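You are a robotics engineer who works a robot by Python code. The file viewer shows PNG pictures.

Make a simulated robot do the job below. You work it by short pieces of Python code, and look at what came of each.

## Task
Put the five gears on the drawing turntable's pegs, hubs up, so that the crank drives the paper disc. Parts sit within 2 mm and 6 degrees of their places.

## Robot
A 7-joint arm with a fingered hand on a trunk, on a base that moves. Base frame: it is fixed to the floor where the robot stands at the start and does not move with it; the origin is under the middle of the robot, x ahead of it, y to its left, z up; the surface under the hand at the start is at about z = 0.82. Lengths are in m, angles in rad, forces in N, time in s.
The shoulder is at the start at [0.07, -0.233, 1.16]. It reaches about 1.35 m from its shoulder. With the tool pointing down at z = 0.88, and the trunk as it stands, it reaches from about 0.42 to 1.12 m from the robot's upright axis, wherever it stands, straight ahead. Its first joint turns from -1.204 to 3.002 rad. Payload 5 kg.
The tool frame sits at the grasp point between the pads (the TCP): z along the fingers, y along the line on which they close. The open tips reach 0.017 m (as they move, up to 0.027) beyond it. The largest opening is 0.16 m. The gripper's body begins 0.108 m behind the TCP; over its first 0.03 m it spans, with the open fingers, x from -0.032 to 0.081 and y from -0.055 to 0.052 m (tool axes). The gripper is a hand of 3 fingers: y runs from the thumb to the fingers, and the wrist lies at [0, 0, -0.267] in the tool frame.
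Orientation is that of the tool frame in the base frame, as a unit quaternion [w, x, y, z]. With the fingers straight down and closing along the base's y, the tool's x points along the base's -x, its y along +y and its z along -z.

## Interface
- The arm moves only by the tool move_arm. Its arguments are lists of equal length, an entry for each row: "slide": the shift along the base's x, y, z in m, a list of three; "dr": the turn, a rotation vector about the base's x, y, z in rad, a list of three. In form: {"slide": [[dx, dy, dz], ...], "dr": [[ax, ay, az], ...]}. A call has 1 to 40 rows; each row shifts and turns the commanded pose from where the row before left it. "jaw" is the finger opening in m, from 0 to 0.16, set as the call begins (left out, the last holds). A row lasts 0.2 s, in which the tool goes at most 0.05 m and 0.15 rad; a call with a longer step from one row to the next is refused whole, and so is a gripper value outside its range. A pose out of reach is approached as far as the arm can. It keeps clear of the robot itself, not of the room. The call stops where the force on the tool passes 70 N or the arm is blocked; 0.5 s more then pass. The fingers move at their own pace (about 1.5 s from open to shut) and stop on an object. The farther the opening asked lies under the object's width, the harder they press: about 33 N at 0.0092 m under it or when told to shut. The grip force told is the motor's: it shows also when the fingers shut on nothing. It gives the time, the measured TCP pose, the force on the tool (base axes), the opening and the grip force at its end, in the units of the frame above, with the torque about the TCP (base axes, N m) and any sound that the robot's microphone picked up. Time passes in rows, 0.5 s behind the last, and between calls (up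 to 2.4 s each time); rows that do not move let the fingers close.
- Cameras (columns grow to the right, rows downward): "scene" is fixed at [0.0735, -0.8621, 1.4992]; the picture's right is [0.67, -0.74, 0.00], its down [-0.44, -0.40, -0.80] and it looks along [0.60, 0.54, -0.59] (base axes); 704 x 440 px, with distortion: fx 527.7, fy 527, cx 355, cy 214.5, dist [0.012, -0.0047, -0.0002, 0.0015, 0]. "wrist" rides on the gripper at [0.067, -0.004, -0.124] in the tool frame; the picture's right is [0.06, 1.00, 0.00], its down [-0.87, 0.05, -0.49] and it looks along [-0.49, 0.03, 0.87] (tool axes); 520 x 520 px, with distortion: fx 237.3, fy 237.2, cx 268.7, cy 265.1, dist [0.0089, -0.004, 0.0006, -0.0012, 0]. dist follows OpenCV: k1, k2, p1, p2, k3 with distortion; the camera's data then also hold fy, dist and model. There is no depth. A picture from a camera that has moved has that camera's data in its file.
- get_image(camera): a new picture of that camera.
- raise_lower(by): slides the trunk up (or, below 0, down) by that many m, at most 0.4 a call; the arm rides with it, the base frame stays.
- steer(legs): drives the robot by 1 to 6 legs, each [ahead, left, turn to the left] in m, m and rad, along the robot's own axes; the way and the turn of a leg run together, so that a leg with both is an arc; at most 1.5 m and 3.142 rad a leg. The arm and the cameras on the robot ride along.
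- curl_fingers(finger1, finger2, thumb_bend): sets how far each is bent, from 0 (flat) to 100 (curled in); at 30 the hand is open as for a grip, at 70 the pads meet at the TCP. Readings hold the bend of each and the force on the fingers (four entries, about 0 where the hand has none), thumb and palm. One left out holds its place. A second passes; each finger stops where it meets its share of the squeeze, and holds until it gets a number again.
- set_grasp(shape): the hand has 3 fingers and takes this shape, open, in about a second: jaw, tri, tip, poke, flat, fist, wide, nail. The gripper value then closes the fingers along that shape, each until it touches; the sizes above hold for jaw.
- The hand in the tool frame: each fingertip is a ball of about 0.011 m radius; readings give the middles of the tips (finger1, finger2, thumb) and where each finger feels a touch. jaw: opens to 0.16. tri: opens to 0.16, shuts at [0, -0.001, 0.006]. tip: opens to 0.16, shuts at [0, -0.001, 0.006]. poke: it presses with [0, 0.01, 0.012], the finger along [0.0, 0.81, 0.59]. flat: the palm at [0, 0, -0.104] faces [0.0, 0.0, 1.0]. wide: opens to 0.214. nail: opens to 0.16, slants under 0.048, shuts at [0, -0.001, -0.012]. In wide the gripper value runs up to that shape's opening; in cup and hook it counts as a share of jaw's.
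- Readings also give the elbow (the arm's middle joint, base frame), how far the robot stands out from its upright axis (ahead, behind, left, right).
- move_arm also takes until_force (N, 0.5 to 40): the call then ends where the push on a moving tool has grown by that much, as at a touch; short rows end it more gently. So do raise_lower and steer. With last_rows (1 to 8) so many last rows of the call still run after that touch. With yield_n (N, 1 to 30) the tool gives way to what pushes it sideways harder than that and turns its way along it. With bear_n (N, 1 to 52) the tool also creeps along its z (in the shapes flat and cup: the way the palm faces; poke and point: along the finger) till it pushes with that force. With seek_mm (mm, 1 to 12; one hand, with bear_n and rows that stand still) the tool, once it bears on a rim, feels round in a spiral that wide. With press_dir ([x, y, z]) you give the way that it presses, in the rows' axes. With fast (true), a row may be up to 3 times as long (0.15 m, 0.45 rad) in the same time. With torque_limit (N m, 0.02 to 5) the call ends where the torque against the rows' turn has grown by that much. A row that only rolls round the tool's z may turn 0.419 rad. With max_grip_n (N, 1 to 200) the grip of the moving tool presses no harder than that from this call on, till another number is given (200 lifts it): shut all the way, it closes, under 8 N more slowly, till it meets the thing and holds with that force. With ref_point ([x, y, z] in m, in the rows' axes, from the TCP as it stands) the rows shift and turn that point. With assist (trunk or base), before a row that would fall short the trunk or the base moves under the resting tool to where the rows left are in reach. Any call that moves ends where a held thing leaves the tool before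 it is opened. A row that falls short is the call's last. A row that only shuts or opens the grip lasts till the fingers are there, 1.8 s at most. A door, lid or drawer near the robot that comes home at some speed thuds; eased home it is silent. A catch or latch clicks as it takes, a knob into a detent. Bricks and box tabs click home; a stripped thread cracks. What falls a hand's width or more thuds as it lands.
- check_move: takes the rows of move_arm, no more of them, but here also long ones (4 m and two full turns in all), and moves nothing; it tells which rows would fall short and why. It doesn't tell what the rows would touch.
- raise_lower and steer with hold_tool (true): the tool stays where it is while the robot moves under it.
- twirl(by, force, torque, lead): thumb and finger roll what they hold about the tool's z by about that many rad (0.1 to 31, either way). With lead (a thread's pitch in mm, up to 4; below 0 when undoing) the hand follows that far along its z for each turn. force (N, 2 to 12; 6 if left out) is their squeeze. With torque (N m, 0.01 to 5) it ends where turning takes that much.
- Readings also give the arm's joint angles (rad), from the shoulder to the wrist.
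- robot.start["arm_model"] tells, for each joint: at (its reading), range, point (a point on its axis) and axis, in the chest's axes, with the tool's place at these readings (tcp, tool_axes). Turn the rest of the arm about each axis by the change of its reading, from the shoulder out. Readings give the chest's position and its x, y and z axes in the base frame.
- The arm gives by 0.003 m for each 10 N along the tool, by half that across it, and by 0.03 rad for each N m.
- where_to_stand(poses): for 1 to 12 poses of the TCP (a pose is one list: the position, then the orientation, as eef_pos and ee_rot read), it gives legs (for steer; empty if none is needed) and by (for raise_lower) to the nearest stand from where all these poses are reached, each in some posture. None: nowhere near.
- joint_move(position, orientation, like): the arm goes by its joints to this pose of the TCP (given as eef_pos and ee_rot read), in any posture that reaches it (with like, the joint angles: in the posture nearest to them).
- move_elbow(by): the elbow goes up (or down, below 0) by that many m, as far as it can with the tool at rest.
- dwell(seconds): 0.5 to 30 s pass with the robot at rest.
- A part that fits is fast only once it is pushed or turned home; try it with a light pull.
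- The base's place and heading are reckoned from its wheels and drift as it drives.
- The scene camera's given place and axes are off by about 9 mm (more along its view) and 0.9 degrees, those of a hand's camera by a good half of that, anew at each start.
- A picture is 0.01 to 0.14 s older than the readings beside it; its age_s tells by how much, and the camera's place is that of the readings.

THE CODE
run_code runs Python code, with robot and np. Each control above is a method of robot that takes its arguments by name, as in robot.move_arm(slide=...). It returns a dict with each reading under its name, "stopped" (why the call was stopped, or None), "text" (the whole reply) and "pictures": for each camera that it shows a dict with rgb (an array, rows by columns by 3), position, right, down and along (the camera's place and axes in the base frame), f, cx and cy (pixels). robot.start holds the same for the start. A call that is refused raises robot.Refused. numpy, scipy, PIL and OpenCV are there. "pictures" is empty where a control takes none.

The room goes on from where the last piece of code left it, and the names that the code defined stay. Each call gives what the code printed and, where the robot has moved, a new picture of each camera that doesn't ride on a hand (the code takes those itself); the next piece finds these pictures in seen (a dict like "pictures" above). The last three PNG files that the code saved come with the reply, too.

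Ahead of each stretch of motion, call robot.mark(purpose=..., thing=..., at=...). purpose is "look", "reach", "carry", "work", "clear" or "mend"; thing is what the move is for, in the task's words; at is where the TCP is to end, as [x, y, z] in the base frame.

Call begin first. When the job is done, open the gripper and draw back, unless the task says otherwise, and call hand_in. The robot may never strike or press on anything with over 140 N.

Request:
begin()

```text
The code runs in /workdir/runs/start0.
time: 0.0
eef_pos: [0.7988, -0.0563, 1.1348]
ee_rot: [0.0, 0.0, 1.0, 0.0]
wrist_force: [0.0, 0.4, -0.7]
wrist_torque: [0.01, -0.01, 0.02]
width: 0.1599
gripper_force: 0.2
shape: jaw
bend: [30.0, 30.0, 30.0]
finger forces: [0.0, 0.1, 0.0, 0.1, 0.1, 0.1]
fingertips: [[0.0154, 0.0898, 0.007], [-0.0151, 0.0903, 0.0066], [0.0001, -0.0912, 0.0045]]
joint angles: [2.262, 0.319, -1.974, 1.518, -1.461, 0.653, 1.101]
elbow: [0.5006, -0.3765, 1.4942]
trunk travel left (down, up): [-0.55, 0.39]
robot x, y, heading: [0.0017, 0.0009, 0.003]
stands out: [0.864, 0.28, 0.28, 0.475]
chest position: [0.0053, -0.0021, 1.1592]
chest axes: [[1.0, 0.0, -0.0047], [0.0, 1.0, 0.0026], [0.0047, -0.0026, 1.0]]
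at 0 s; pictures: scene
```

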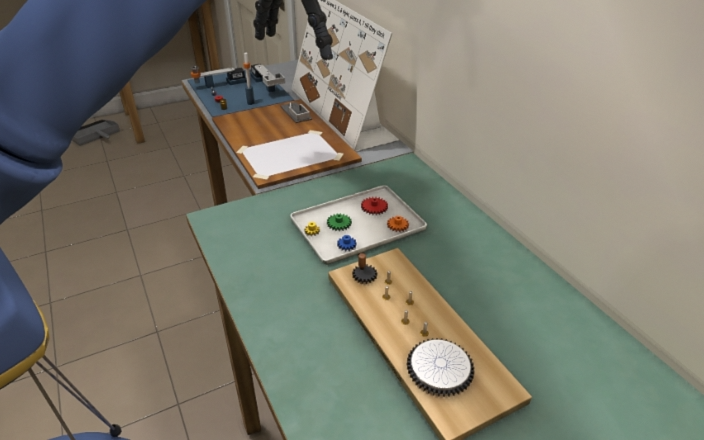

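```python
from PIL import Image
import cv2, json
print(robot.start.keys())
print(robot.start['arm_model'])
sc=robot.get_image(camera='scene'); print(sc.keys())
wr=robot.get_image(camera='wrist')
for p in (sc['pictures']['scene'], wr['pictures']['wrist']):
    print({k:v for k,v in p.items() if k!='rgb'})
S0=sc['pictures']['scene']; W0=wr['pictures']['wrist']
Image.fromarray(S0['rgb']).crop((270,170,560,440)).resize((1160,1080),Image.LANCZOS).save('s.png')
Image.fromarray(W0['rgb']).resize((1040,1040),Image.LANCZOS).save('w.png')
```

```text
dict_keys(['stopped', 'text', 'time', 'eef_pos', 'ee_rot', 'wrist_force', 'wrist_torque', 'width', 'gripper_force', 'shape', 'bend', 'finger forces', 'fingertips', 'joint angles', 'elbow', 'trunk travel left (down, up)', 'robot x, y, heading', 'stands out', 'chest position', 'chest axes', 'pictures', 'arm_model'])
{'at': [2.26177, 0.31905, -1.97379, 1.51913, -1.46102, 0.65258, 1.10148], 'range': [[-1.15192, 2.96706], [-0.40143, 2.56563], [-2.56563, 2.56563], [0.03491, 2.51327], [-1.46608, 1.46608], [-2.00713, 2.00713], [-3.00197, 3.00197]], 'point': [[0.0645, -0.1423, 0.0012], [0.0645, -0.2302, 0.0014], [0.1873, -0.2828, 0.1041], [0.4916, -0.3725, 0.3393], [0.7344, -0.0229, 0.3257], [0.786, -0.0492, 0.2513], [0.7865, -0.0494, 0.1964]], 'axis': [[0.0, -1.0, 0.0026], [0.641, -0.002, -0.7676], [0.7288, -0.312, 0.6095], [-0.4952, 0.3744, 0.7839], [0.7034, -0.3567, 0.6148], [0.4525, 0.8917, -0.0003], [0.0084, -0.0046, -1.0]], 'slides': [False, False, False, False, False, False, False], 'tcp': [0.7883, -0.0504, -0.0154], 'tool_axes': [[-1.0, 0.0003, -0.0084], [0.0004, 1.0, -0.0046], [0.0084, -0.0046, -1.0]]}
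dict_keys(['stopped', 'text', 'taken', 'pictures'])
{'position': array([ 0.0735, -0.8621,  1.4992]), 'right': array([ 0.668 , -0.7441,  0.    ]), 'down': array([-0.4426, -0.3973, -0.8039]), 'along': array([ 0.5982,  0.537 , -0.5948]), 'f': 527.7, 'cx': 355.0, 'cy': 214.5, 'fy': 527.0, 'dist': array([ 0.012 , -0.0047, -0.0002,  0.0015,  0.    ]), 'model': 'radial', 'age_s': 0.068}
{'position': array([ 0.7329, -0.0609,  1.2608]), 'right': array([-6.27e-02,  9.98e-01, -5.00e-04]), 'down': array([0.8697, 0.055 , 0.4905]), 'along': array([ 0.4895,  0.0303, -0.8714]), 'f': 237.3, 'cx': 268.7, 'cy': 265.1, 'fy': 237.2, 'dist': array([ 0.0089, -0.004 ,  0.0006, -0.0012,  0.    ]), 'model': 'radial', 'age_s': 0.033}
at 0 s; pictures: s.png, w.png
```

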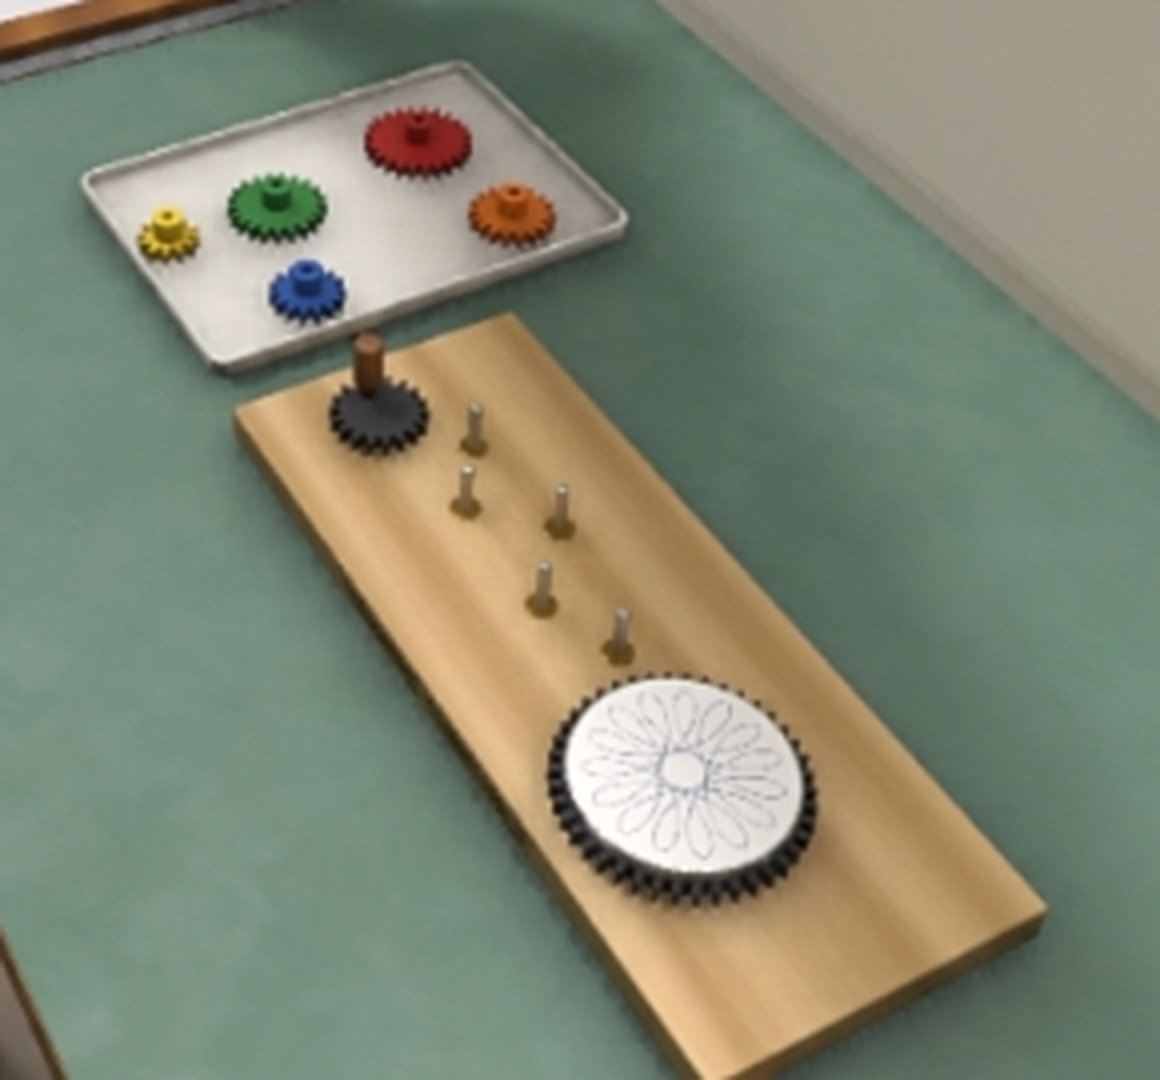

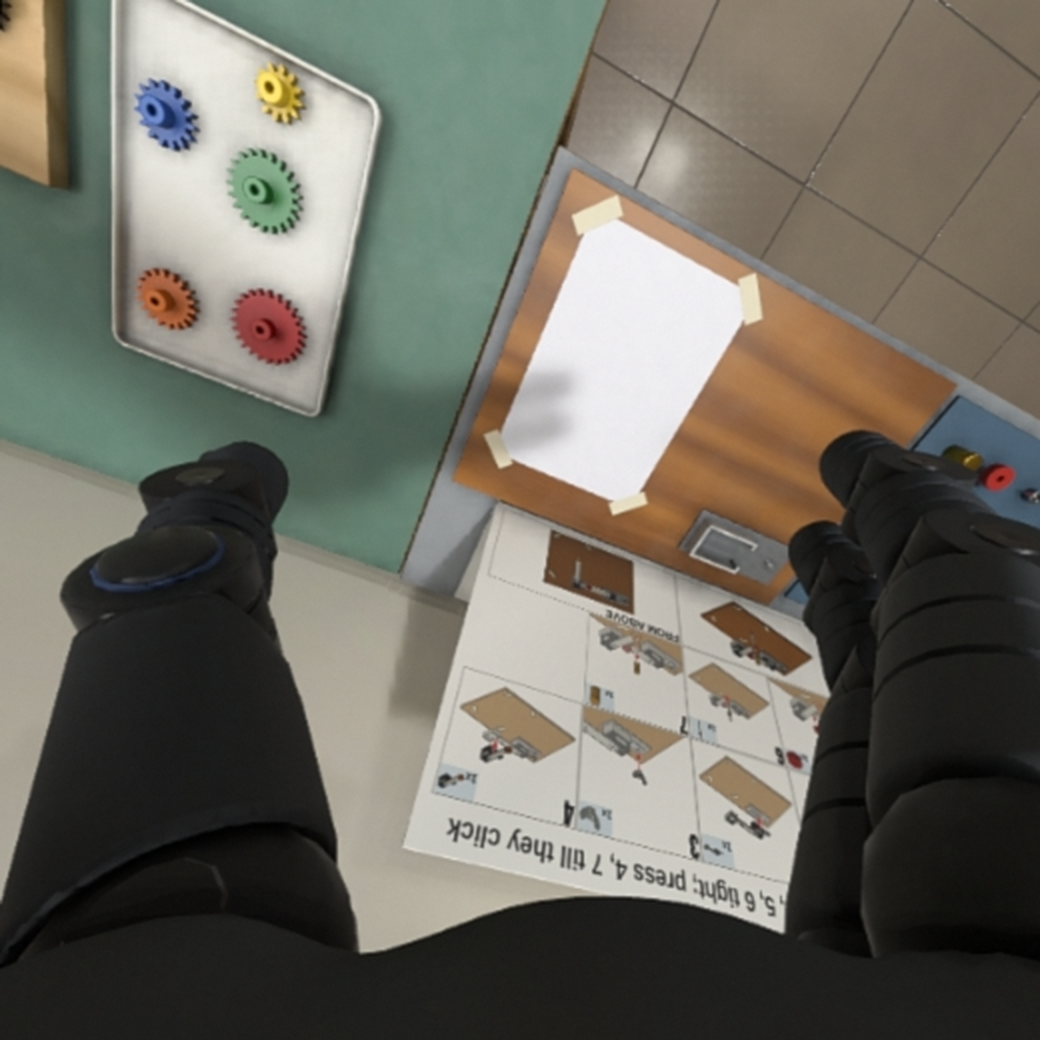

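```python
from scipy.spatial.transform import Rotation as Rot
from scipy.optimize import least_squares
def Kd(p): return np.array([[p['f'],0,p['cx']],[0,p['fy'],p['cy']],[0,0,1.]]), np.array(p['dist'],float)
def Rc(p):
    M=np.array([p['right'],p['down'],p['along']],float); U,_,V=np.linalg.svd(M); return U@V
def ray(p,uv):
    K,d=Kd(p); n=cv2.undistortPoints(np.array(uv,float).reshape(-1,1,2),K,d).reshape(-1,2)
    v=np.c_[n,np.ones(len(n))]@Rc(p); return v/np.linalg.norm(v,axis=1)[:,None]
def onz(p,uv,z):
    r=ray(p,uv); o=np.array(p['position']); return o+r*((z-o[2])/r[:,2])[:,None]
def proj(p,X):
    X=np.array(X,float).reshape(-1,3); c=(X-np.array(p['position']))@Rc(p).T
    x=c[:,0]/c[:,2]; y=c[:,1]/c[:,2]; k1,k2,p1,p2,k3=p['dist']; r2=x*x+y*y; s=1+k1*r2+k2*r2*r2+k3*r2**3
    xd=x*s+2*p1*x*y+p2*(r2+2*x*x); yd=y*s+p1*(r2+2*y*y)+2*p2*x*y
    return np.c_[p['f']*xd+p['cx'],p['fy']*yd+p['cy']]
def tri(obs):
    A=np.zeros((3,3)); b=np.zeros(3)
    for p,uv in obs:
        r=ray(p,uv)[0]; M=np.eye(3)-np.outer(r,r); A+=M; b+=M@np.array(p['position'])
    X=np.linalg.solve(A,b); return X,[np.round(proj(p,X)[0]-np.array(uv),1) for p,uv in obs]
from PIL import ImageDraw
def zoom(p,box,s,name=None,grid=10,pts=None):
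    x0,y0,x1,y1=box
    im=Image.fromarray(p['rgb']).crop(box).resize(((x1-x0)*s,(y1-y0)*s),Image.BICUBIC); d=ImageDraw.Draw(im)
    if grid:
        for x in range((x0//grid+1)*grid,x1,grid): d.line([((x-x0+.5)*s,0),((x-x0+.5)*s,8)],fill='red'); d.text(((x-x0+.5)*s+2,8),str(x),fill='red')
        for y in range((y0//grid+1)*grid,y1,grid): d.line([(0,(y-y0+.5)*s),(8,(y-y0+.5)*s)],fill='red'); d.text((10,(y-y0+.5)*s-5),str(y),fill='red')
    if pts is not None:
        for u,v in pts:
            a,b=(u-x0+.5)*s,(v-y0+.5)*s; d.ellipse([a-1.5,b-1.5,a+1.5,b+1.5],fill='magenta')
    if name: im.save(name)
    return im
zoom(W0,(50,10,190,200),6,'w.png'); zoom(S0,(290,180,430,270),8,'s.png'); zoom(S0,(335,245,485,400),7,'s2.png')
```

```text
at 0 s; pictures: w.png, s.png, s2.png
```

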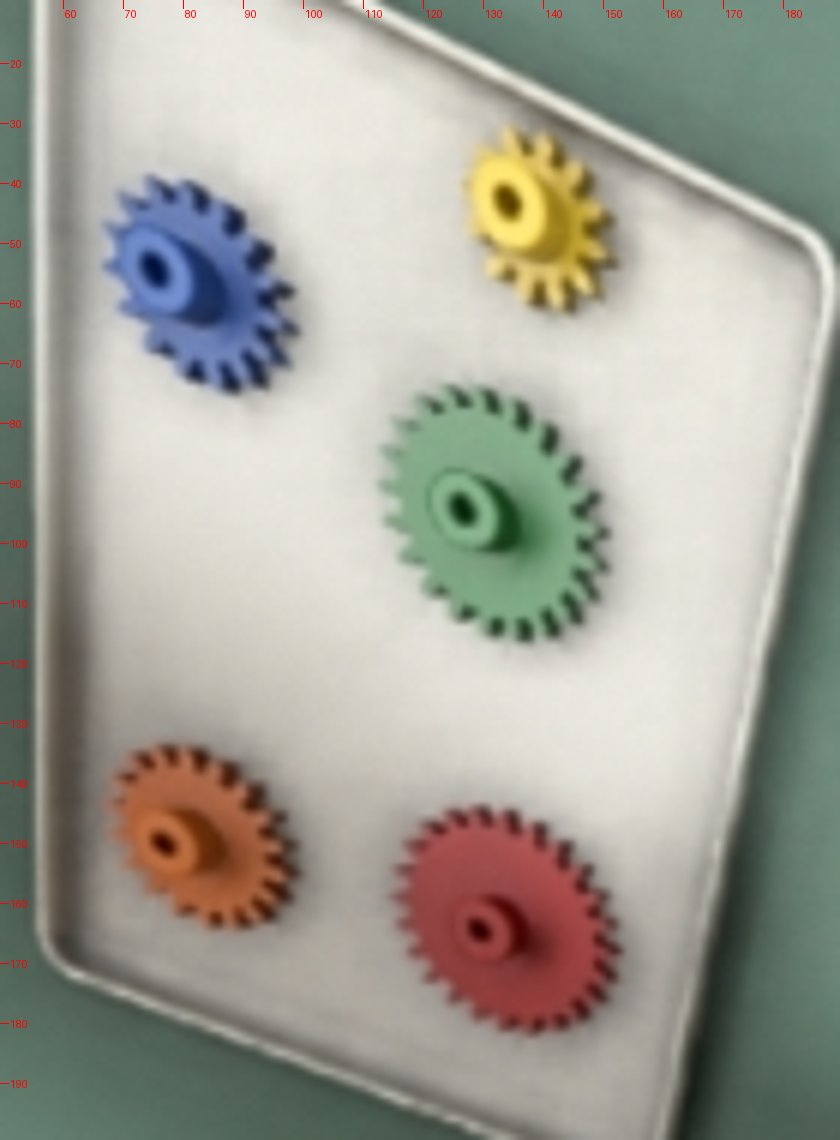

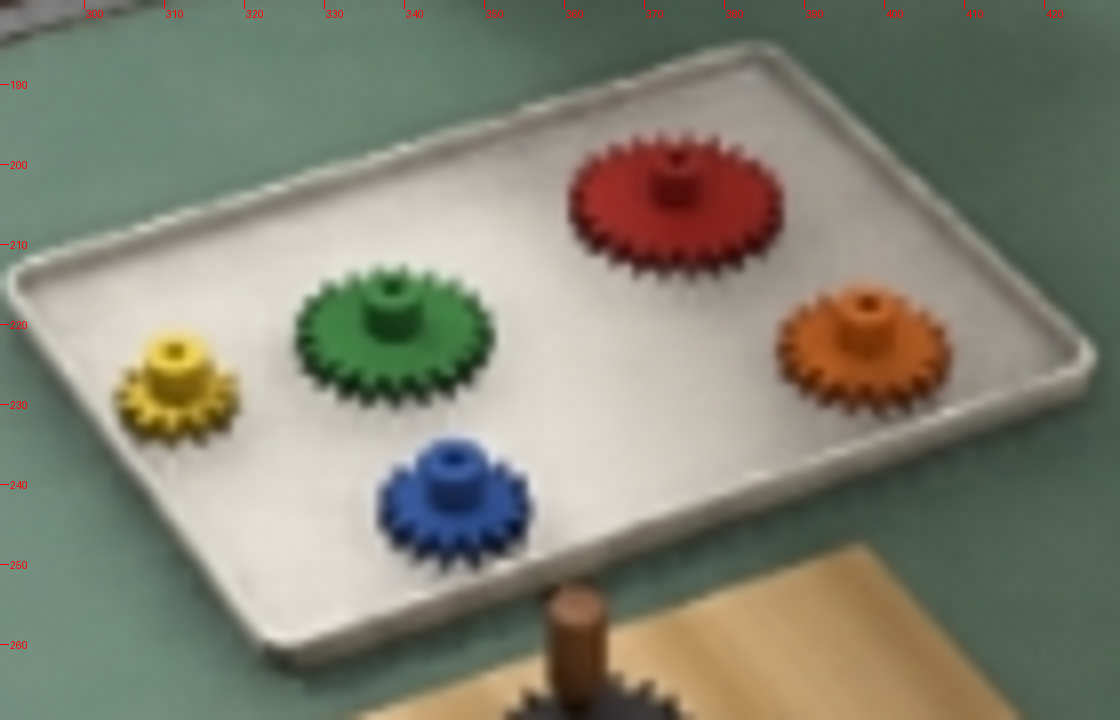

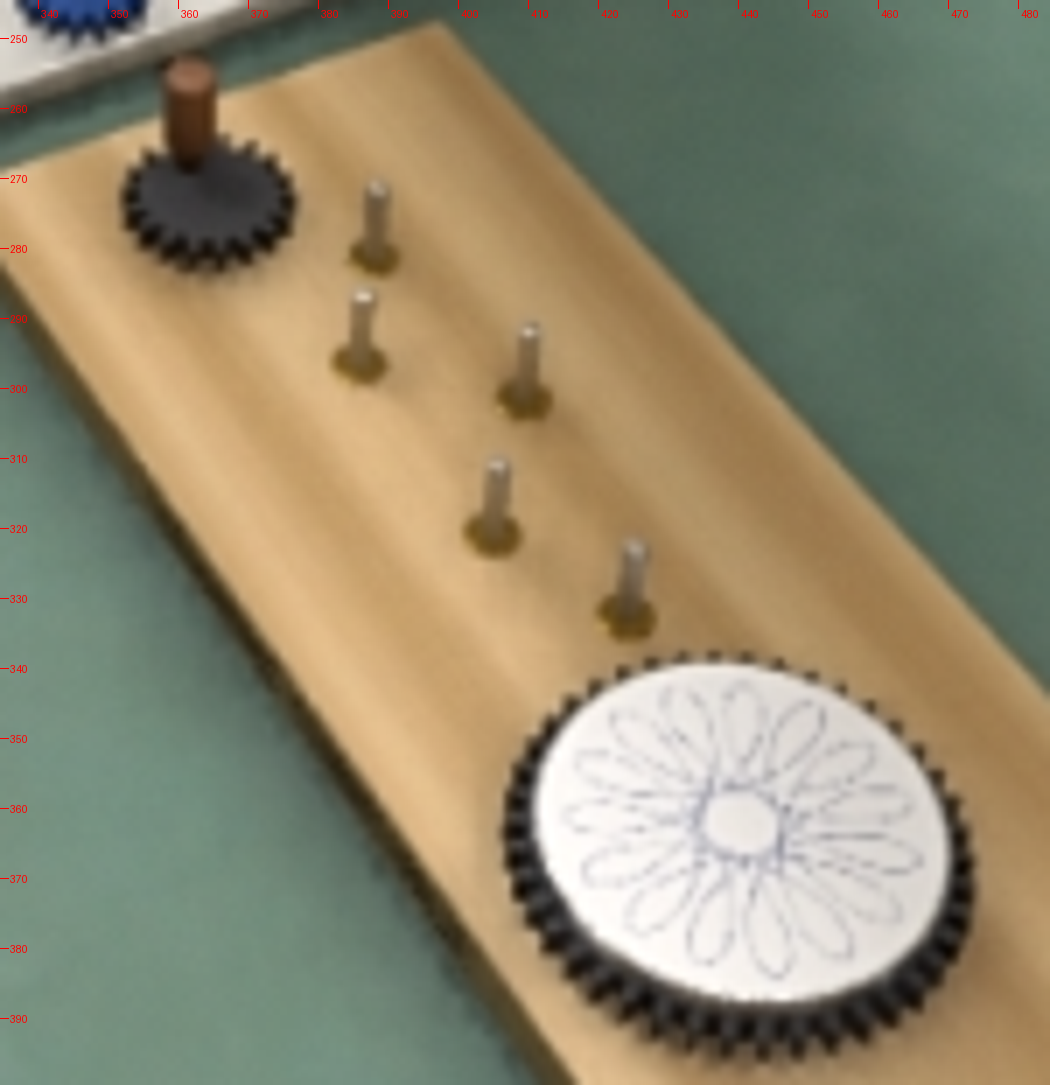

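```python
def zp(box,s,a,b): return (box[0]+a/s-.5, box[1]+b/s-.5)
wb=(50,10);sb=(290,180);sb2=(335,245)
gw=dict(blue=(156,268),yellow=(508,202),green=(462,510),orange=(163,844),red=(480,929))
gs=dict(blue=(453,458),yellow=(175,350),green=(393,287),orange=(868,302),red=(677,157))
G0={}
for k in gw:
    X,e=tri([(W0,zp(wb,6,*gw[k])),(S0,zp(sb,8,*gs[k]))]); G0[k]=X; print(k,X.round(4),e)
# board corner
X,e=tri([(W0,(25.5,91)),(S0,zp(sb2,7,440,20))]); print('corner',X,e)
pb=[(375,257),(360,362),(525,399),(493,535),(627,617)]; pt=[(377,187),(363,294),(530,329),(498,464),(635,545)]
for z in (0.81,0.82,0.83,0.84):
    P=onz(S0,[zp(sb2,7,*q) for q in pb],z)
    C=onz(S0,[zp(sb2,7,209,200)],z+.008)[0]; D=onz(S0,[zp(sb2,7,742,822)],z+.016)[0]
    A=np.vstack([C,P,D]); print(z,A.round(4)); print(np.linalg.norm(np.diff(A[:,:2],axis=0),axis=1).round(4))
```

```text
blue [ 0.6594 -0.3162  0.8538] [array([ 1. , -1.8]), array([ 1.3, -0.4])]
yellow [ 0.6434 -0.2368  0.8552] [array([ 1.2, -2.3]), array([ 1.5, -0.3])]
green [ 0.699  -0.259   0.8555] [array([ 1. , -1.7]), array([ 1.3, -0.4])]
orange [ 0.7756 -0.352   0.8547] [array([ 0.7, -1. ]), array([ 0.8, -0.5])]
red [ 0.7907 -0.2753  0.8562] [array([ 0.6, -1. ]), array([ 0.8, -0.4])]
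corner [ 0.70485751 -0.40497063  0.84758913] [array([ 0.2, -0.3]), array([ 0.3, -0.1])]
0.81 [[ 0.632  -0.3845  0.818 ]
 [ 0.6514 -0.4266  0.81  ]
 [ 0.6184 -0.4483  0.81  ]
 [ 0.6364 -0.4881  0.81  ]
 [ 0.5943 -0.5102  0.81  ]
 [ 0.5951 -0.55    0.81  ]
 [ 0.5521 -0.6109  0.826 ]]
[0.0464 0.0396 0.0437 0.0476 0.0399 0.0744]
0.82 [[ 0.6238 -0.3915  0.828 ]
 [ 0.643  -0.4329  0.82  ]
 [ 0.6104 -0.4544  0.82  ]
 [ 0.6282 -0.4936  0.82  ]
 [ 0.5867 -0.5153  0.82  ]
 [ 0.5875 -0.5546  0.82  ]
 [ 0.545  -0.6146  0.836 ]]
[0.0457 0.039  0.043  0.0469 0.0393 0.0735]
0.83 [[ 0.6156 -0.3985  0.838 ]
 [ 0.6346 -0.4392  0.83  ]
 [ 0.6025 -0.4604  0.83  ]
 [ 0.6201 -0.499   0.83  ]
 [ 0.5791 -0.5204  0.83  ]
 [ 0.5799 -0.5591  0.83  ]
 [ 0.5379 -0.6183  0.846 ]]
[0.045  0.0384 0.0424 0.0462 0.0387 0.0726]
0.84 [[ 0.6074 -0.4055  0.848 ]
 [ 0.6262 -0.4455  0.84  ]
 [ 0.5946 -0.4664  0.84  ]
 [ 0.6119 -0.5044  0.84  ]
 [ 0.5716 -0.5255  0.84  ]
 [ 0.5724 -0.5636  0.84  ]
 [ 0.5308 -0.6221  0.856 ]]
[0.0443 0.0378 0.0418 0.0455 0.0381 0.0717]
at 0 s; pictures: none, as the robot has not moved
```

```python
def ortho(p,c,z,half,res=0.0002,interp=cv2.INTER_CUBIC):
    # picture: right = +x , up = +y
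    n=int(2*half/res); g=(np.arange(n)-n/2+.5)*res
    X,Y=np.meshgrid(c[0]+g,c[1]-g); uv=proj(p,np.c_[X.ravel(),Y.ravel(),np.full(X.size,z)]).astype(np.float32)
    return cv2.remap(p['rgb'],uv[:,0].reshape(n,n),uv[:,1].reshape(n,n),interp)
rows=[]
for p in (W0,S0):
    rows.append(np.hstack([ortho(p,G0[k],0.842,0.036,0.00025) for k in ('yellow','blue','orange','green','red')]))
Image.fromarray(np.vstack(rows)).save('w.png')
Image.fromarray(ortho(S0,(0.62,-0.46),0.835,0.28,0.0005)).save('s.png')
```

```text
at 0 s; pictures: w.png, s.png
```

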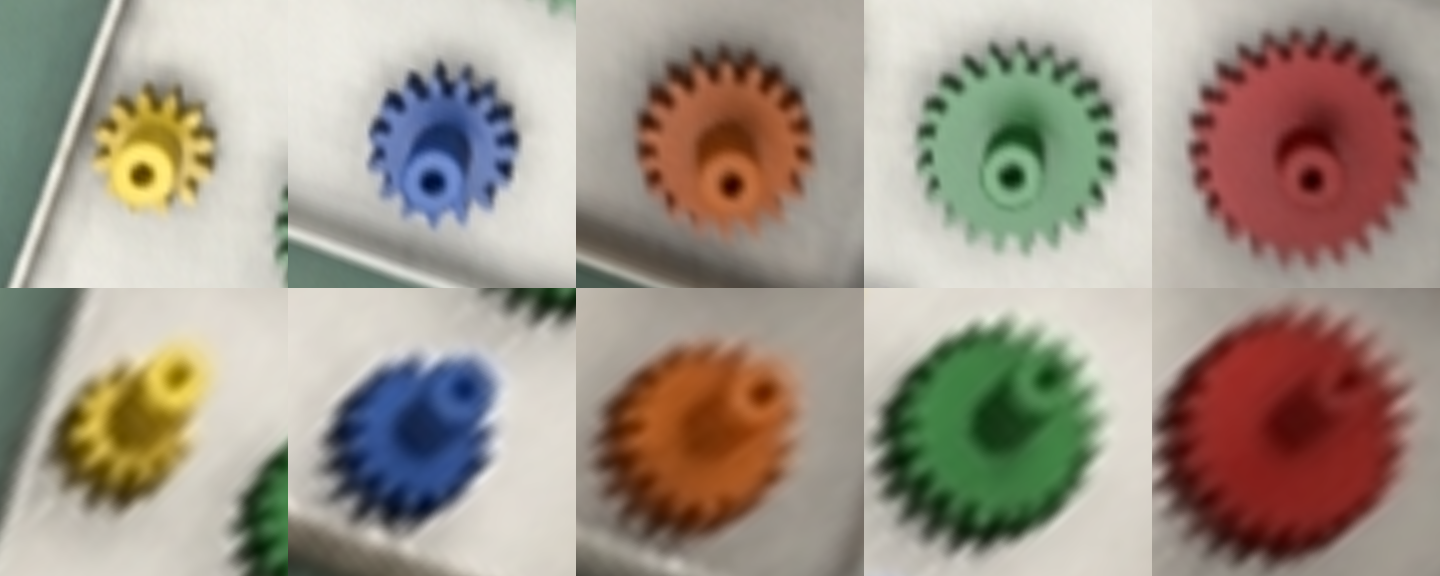

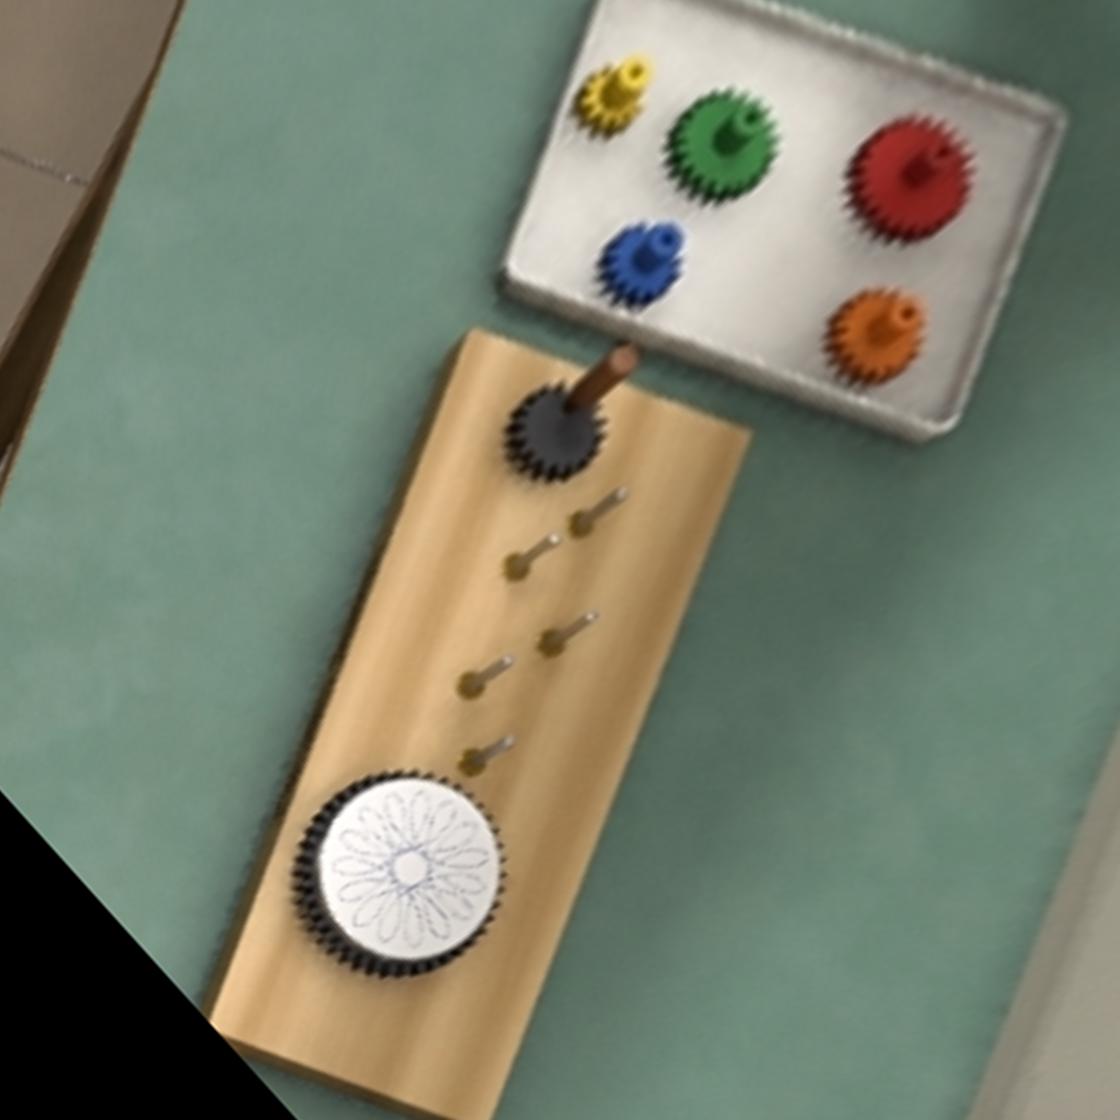

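```python
from scipy.ndimage import map_coordinates
def samp(p,X):
    uv=proj(p,X); return np.stack([map_coordinates(p['rgb'][...,c].astype(float),[uv[:,1],uv[:,0]],order=1,mode='nearest') for c in range(3)],1)
def ring(p,c,z,r,n=720):
    a=np.arange(n)*2*np.pi/n; return a,samp(p,np.c_[c[0]+r*np.cos(a),c[1]+r*np.sin(a),np.full(n,z)])
cen=dict(yellow=(152,156,13.5),blue=(442-288,153,17),orange=(726-576,152,20),green=(1017-864,152,23.3),red=(1304-1152,153,26.6))
for k,(a,b,r) in cen.items():
    c=G0[k][:2]+np.array([a-144,144-b])*0.00025
    an,v=ring(W0,c,0.842,r/1000); F=np.abs(np.fft.rfft(v-v.mean(0),axis=0)).sum(1); F[:8]=0
    print(k,c.round(4),np.argsort(-F)[:4],np.sort(-F)[:4].round())
def Rdown(yaw): return Rot.from_euler('z',yaw)*Rot.from_quat([0,1,0,0])
def quat(R): q=R.as_quat(); return [q[3],q[0],q[1],q[2]]
def RofQ(q): return Rot.from_quat([q[1],q[2],q[3],q[0]])
p0=np.array(robot.start['eef_pos'])
for yaw in (74,-106):
    pts=[p0,[0.70,-0.26,0.97],[0.70,-0.26,0.86],[0.626,-0.445,0.92],[0.626,-0.445,0.87],[0.572,-0.564,0.87],[0.79,-0.275,0.86]]
    sl=np.diff(np.array(pts),axis=0).tolist(); dr=[[0,0,np.radians(yaw)]]+[[0,0,0]]*5
    print(yaw,robot.check_move(slide=sl,dr=dr)['text'])
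```

```text
yellow [ 0.6454 -0.2398] [12 11 13 10] [-32746. -15904. -13337. -12998.]
blue [ 0.6619 -0.3185] [14 15 16 12] [-31982. -14567. -14123.  -9440.]
orange [ 0.7771 -0.354 ] [18 17 19 16] [-19170. -16015.  -8583.  -6370.]
green [ 0.7013 -0.261 ] [20 21 23 19] [-32480. -11013.  -8116.  -6468.]
red [ 0.7927 -0.2776] [23 26 25 20] [-19861.  -5843.  -3247.  -3196.]
74 every row is in reach
fingertips at the last pose, as now bent (base frame): [[0.698, -0.263, 0.855], [0.707, -0.235, 0.855], [0.877, -0.299, 0.857]]
-106 every row is in reach
fingertips at the last pose, as now bent (base frame): [[0.88, -0.284, 0.855], [0.871, -0.313, 0.855], [0.701, -0.249, 0.857]]
at 0 s; pictures: scene
```

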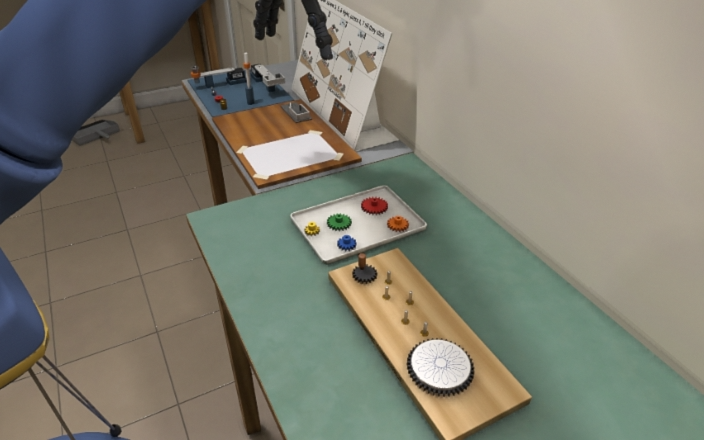

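```python
last=robot.start
cmdP=np.array(last['eef_pos'],float); cmdR=RofQ(last['ee_rot'])
views=[]
def snap(tag=''):
    p=robot.get_image(camera='wrist')['pictures']['wrist']
    p=dict(p); p['P']=np.array(last['eef_pos'],float); p['R']=RofQ(last['ee_rot']); p['tag']=tag; p['tips']=np.array(last['fingertips']); p['cmdP']=cmdP.copy(); p['cmdR']=cmdR
    views.append(p); return p
W0=dict(W0); W0.update(P=cmdP.copy(),R=cmdR,tag='start',tips=np.array(last['fingertips']),cmdP=cmdP.copy(),cmdR=cmdR); views.append(W0)
def yaw_of(R): 
    y=R.apply([0,1,0]); return np.degrees(np.arctan2(y[1],y[0]))-90
def show(r):
    R=RofQ(r['ee_rot'])
    print('t',r['time'],'pos',r['eef_pos'],'cmd',cmdP.round(4),'yaw %.2f'%yaw_of(R),'zax',R.apply([0,0,1]).round(4),'F',r['wrist_force'],'T',r['wrist_torque'],'w',r['width'],'gf',r['gripper_force'],'stop',r['stopped'])
def path_rows(pts,R1,vmax=0.035,wmax=0.12,nmin=2):
    # smooth path through control points (Bezier), eased in and out
    from math import comb
    C=np.vstack([cmdP]+[np.array(q,float) for q in pts]); m=len(C)-1
    t=np.linspace(0,1,400); B=sum(comb(m,i)*(t**i*(1-t)**(m-i))[:,None]*C[i] for i in range(m+1))
    s=np.r_[0,np.cumsum(np.linalg.norm(np.diff(B,axis=0),axis=1))]; L=s[-1]
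    rv=(R1*cmdR.inv()).as_rotvec()
    n=max(nmin,int(np.ceil(1.5*max(L/vmax,np.linalg.norm(rv)/wmax))))
    u=np.arange(n+1)/n; u=3*u**2-2*u**3
    P=np.stack([np.interp(u*L,s,B[:,k]) for k in range(3)],1) if L>1e-9 else np.tile(cmdP,(n+1,1))
    return np.diff(P,axis=0).tolist(),(np.diff(u)[:,None]*rv).tolist()
def go(pts,yaw=None,vmax=0.035,wmax=0.12,nmin=2,R1=None,**kw):
    global cmdP,cmdR,last
    if np.ndim(pts[0])==0: pts=[pts]
    if R1 is None: R1=cmdR if yaw is None else Rdown(np.radians(yaw))
    sl,dr=path_rows(pts,R1,vmax,wmax,nmin)
    last=robot.move_arm(slide=sl,dr=dr,**kw)
    if last['stopped']: cmdP=np.array(last['eef_pos'],float); cmdR=RofQ(last['ee_rot'])
    else: cmdP=np.array(pts[-1],float); cmdR=R1
    show(last); return last
robot.mark(purpose='reach',thing='orange gear',at=[0.776,-0.353,0.856])
go([0.78,-0.29,1.02],yaw=55,jaw=0.06); v=snap('in1')
print(last['text'])
Image.fromarray(v['rgb']).resize((1040,1040),Image.LANCZOS).save('w.png')
```

```text
t 3.5 pos [0.7788, -0.2891, 1.0225] cmd [ 0.78 -0.29  1.02] yaw 54.92 zax [-1.0e-04  4.5e-03 -1.0e+00] F [-0.4, -0.5, -1.2] T [0.01, 0.0, 0.02] w 0.0605 gf 0.0 stop None
time: 3.5
eef_pos: [0.7788, -0.2891, 1.0225]
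ee_rot: [0.001, -0.461, 0.887, 0.002]
wrist_force: [-0.4, -0.5, -1.2]
wrist_torque: [0.01, 0.0, 0.02]
width: 0.0605
gripper_force: 0.0
shape: jaw
bend: [55.0, 55.0, 55.0]
finger forces: [0.1, 0.0, 0.0, 0.0, 0.1, 0.0]
fingertips: [[0.0153, 0.04, 0.006], [-0.0141, 0.04, 0.0057], [-0.0005, -0.0423, 0.0052]]
joint angles: [2.368, 0.606, -2.347, 1.759, -1.197, 0.569, 0.049]
elbow: [0.422, -0.5289, 1.4814]
joints allow a turn about the tool's z of: [2.967, -2.967]
trunk travel left (down, up): [-0.55, 0.39]
robot x, y, heading: [0.0017, 0.0009, 0.003]
stands out: [0.86, 0.28, 0.28, 0.637]
chest position: [0.0047, -0.0045, 1.1591]
chest axes: [[1.0, 0.0, -0.0043], [0.0, 1.0, 0.004], [0.0043, -0.004, 1.0]]
at 4 s; pictures: scene, w.png
```

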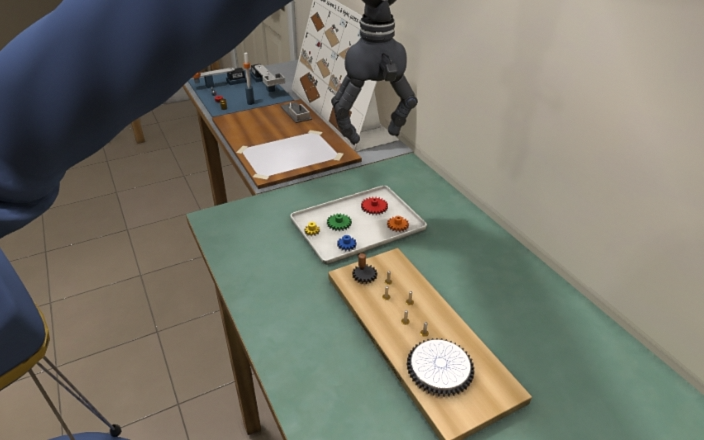

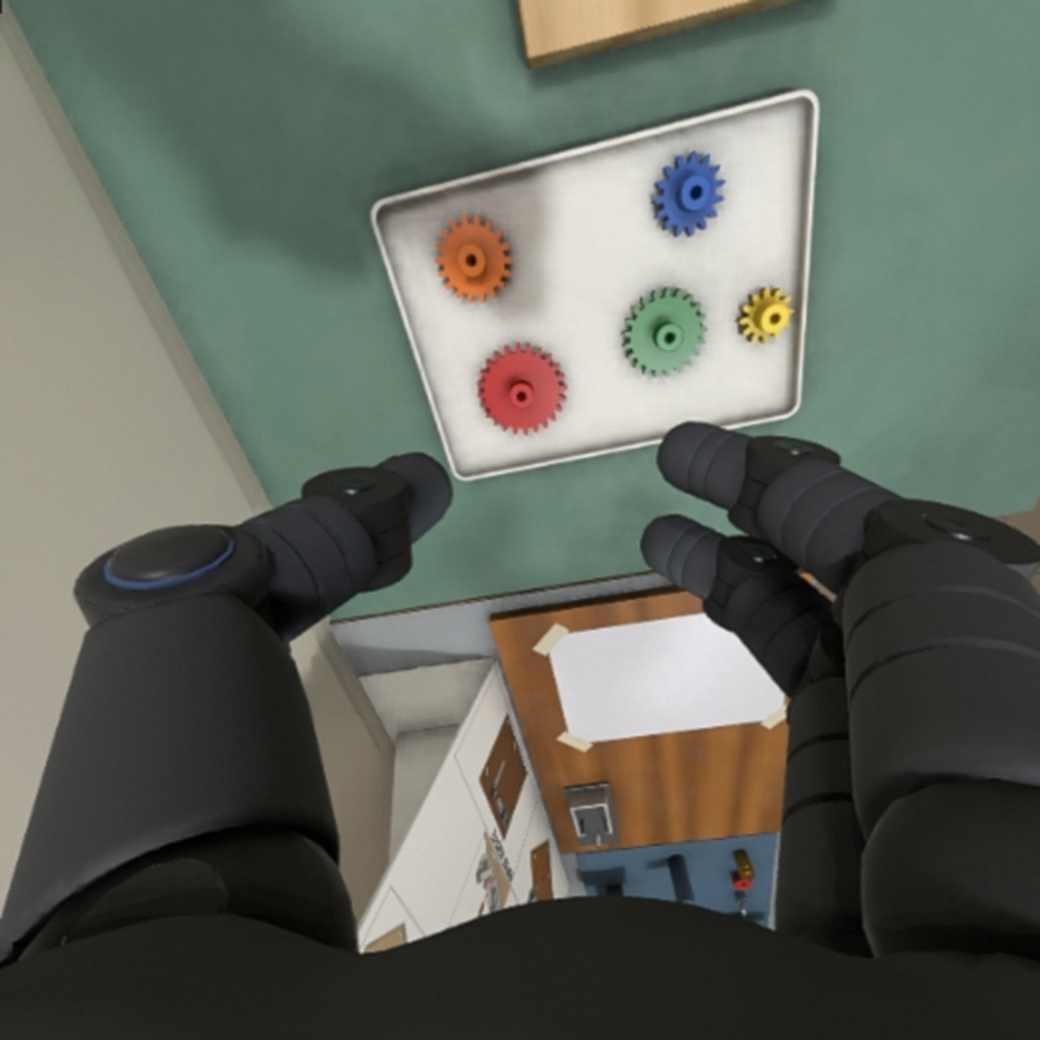

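```python
go([[0.778,-0.345,0.96],[0.777,-0.352,0.90]],yaw=74,jaw=0.036); v=snap('in2')
print(last['fingertips'])
Image.fromarray(v['rgb']).resize((1040,1040),Image.LANCZOS).save('w.png')
rows=[]
for p in views[1:3]:
    rows.append(np.hstack([ortho(p,G0[k],0.842,0.036,0.00025) for k in ('yellow','blue','orange','green','red')]))
Image.fromarray(np.vstack(rows)).save('o.png')
```

```text
t 5.3 pos [0.7763, -0.3509, 0.9014] cmd [ 0.777 -0.352  0.9  ] yaw 73.83 zax [-5.6e-03  8.0e-04 -1.0e+00] F [0.1, 0.3, -0.1] T [0.03, 0.01, -0.01] w 0.0359 gf 0.1 stop None
[[0.0155, 0.0288, 0.0073], [-0.015, 0.0287, 0.0067], [-0.0001, -0.0299, 0.0055]]
at 5 s; pictures: scene, w.png, o.png
```

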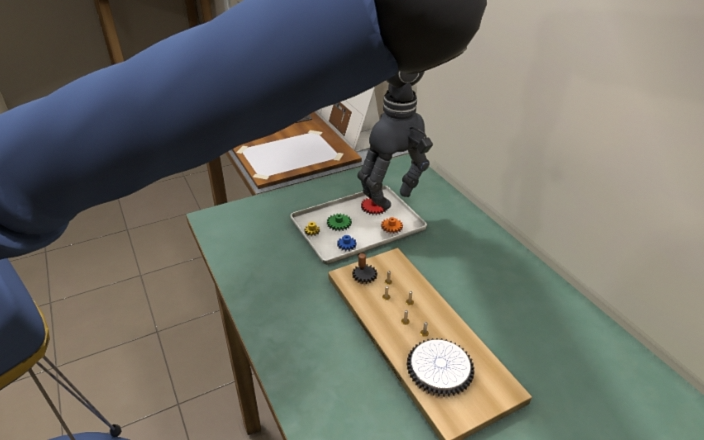

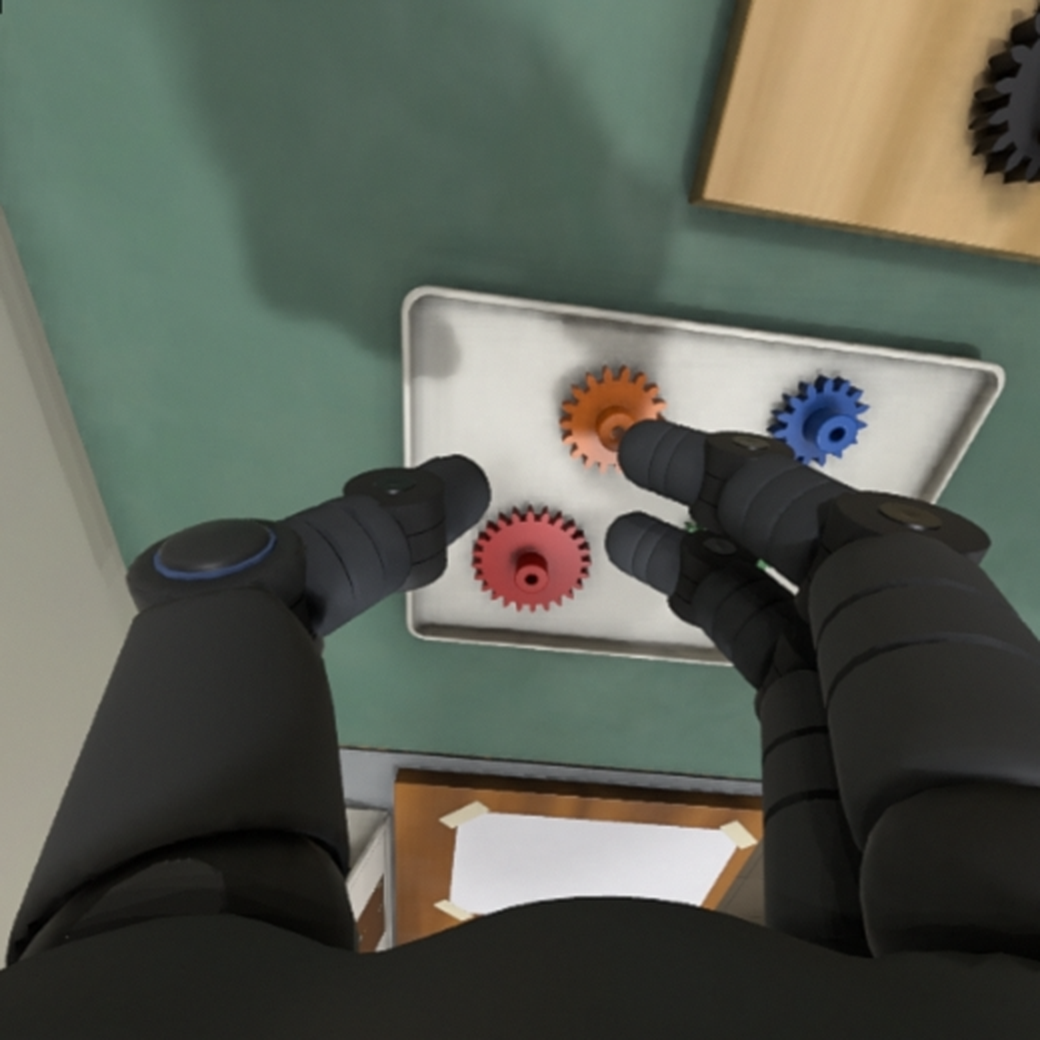

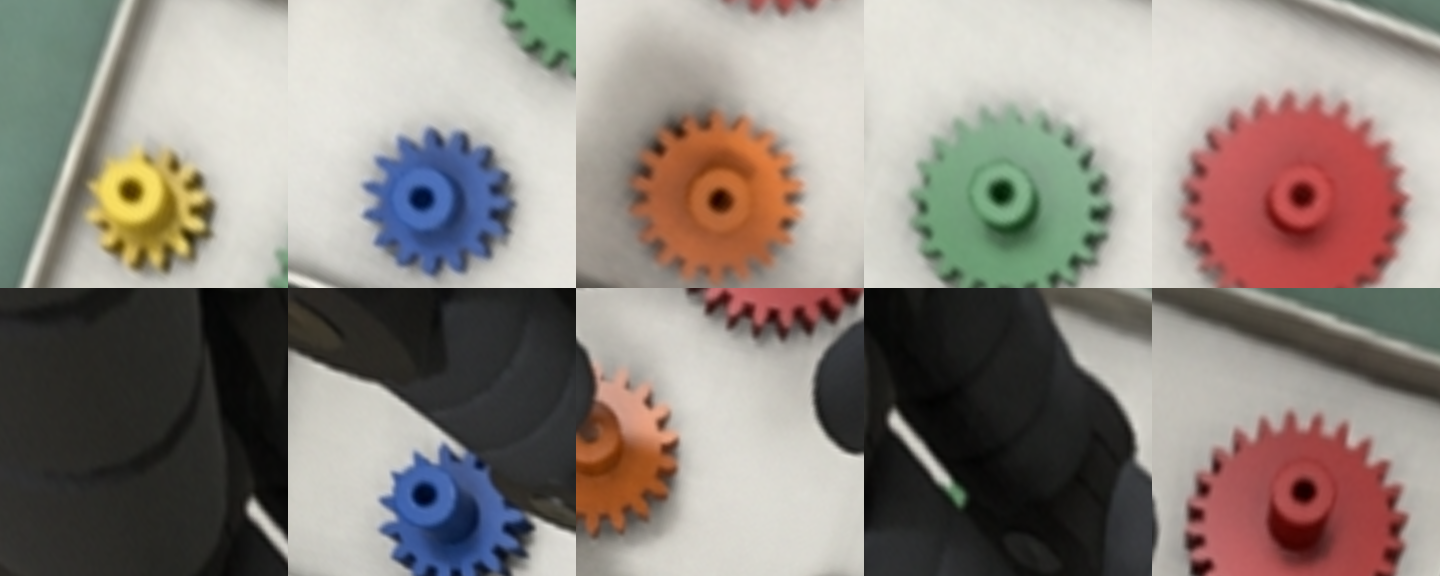

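```python
print(last['text'])
v=snap('in2b'); s=robot.get_image(camera='scene'); print(s['text']); S1=s['pictures']['scene']
zoom(v,(230,150,450,320),5,'w.png'); 
a=zoom(S0,(340,160,430,250),7); b=zoom(S1,(340,160,430,250),7)
Image.fromarray(np.hstack([np.array(a),np.array(b)])).save('s.png')
zoom(views[2],(230,150,450,320),5,'w0.png')
```

```text
time: 5.3
eef_pos: [0.7763, -0.3509, 0.9014]
ee_rot: [-0.002, -0.601, 0.8, 0.002]
wrist_force: [0.1, 0.3, -0.1]
wrist_torque: [0.03, 0.01, -0.01]
width: 0.0359
gripper_force: 0.1
shape: jaw
bend: [61.0, 61.0, 61.0]
finger forces: [0.0, 0.0, 0.0, 0.1, 0.0, 0.1]
fingertips: [[0.0155, 0.0288, 0.0073], [-0.015, 0.0287, 0.0067], [-0.0001, -0.0299, 0.0055]]
joint angles: [2.189, 0.74, -2.302, 1.778, -1.204, 0.374, -0.347]
elbow: [0.4374, -0.5913, 1.3914]
joints allow a turn about the tool's z of: [3.316, -2.618]
trunk travel left (down, up): [-0.55, 0.39]
robot x, y, heading: [0.0017, 0.0009, 0.003]
stands out: [0.859, 0.28, 0.28, 0.699]
chest position: [0.0056, -0.0043, 1.1586]
chest axes: [[1.0, -0.0001, -0.0045], [0.0001, 1.0, 0.0046], [0.0045, -0.0046, 1.0]]
taken
at 5 s; pictures: w.png, s.png, w0.png
```

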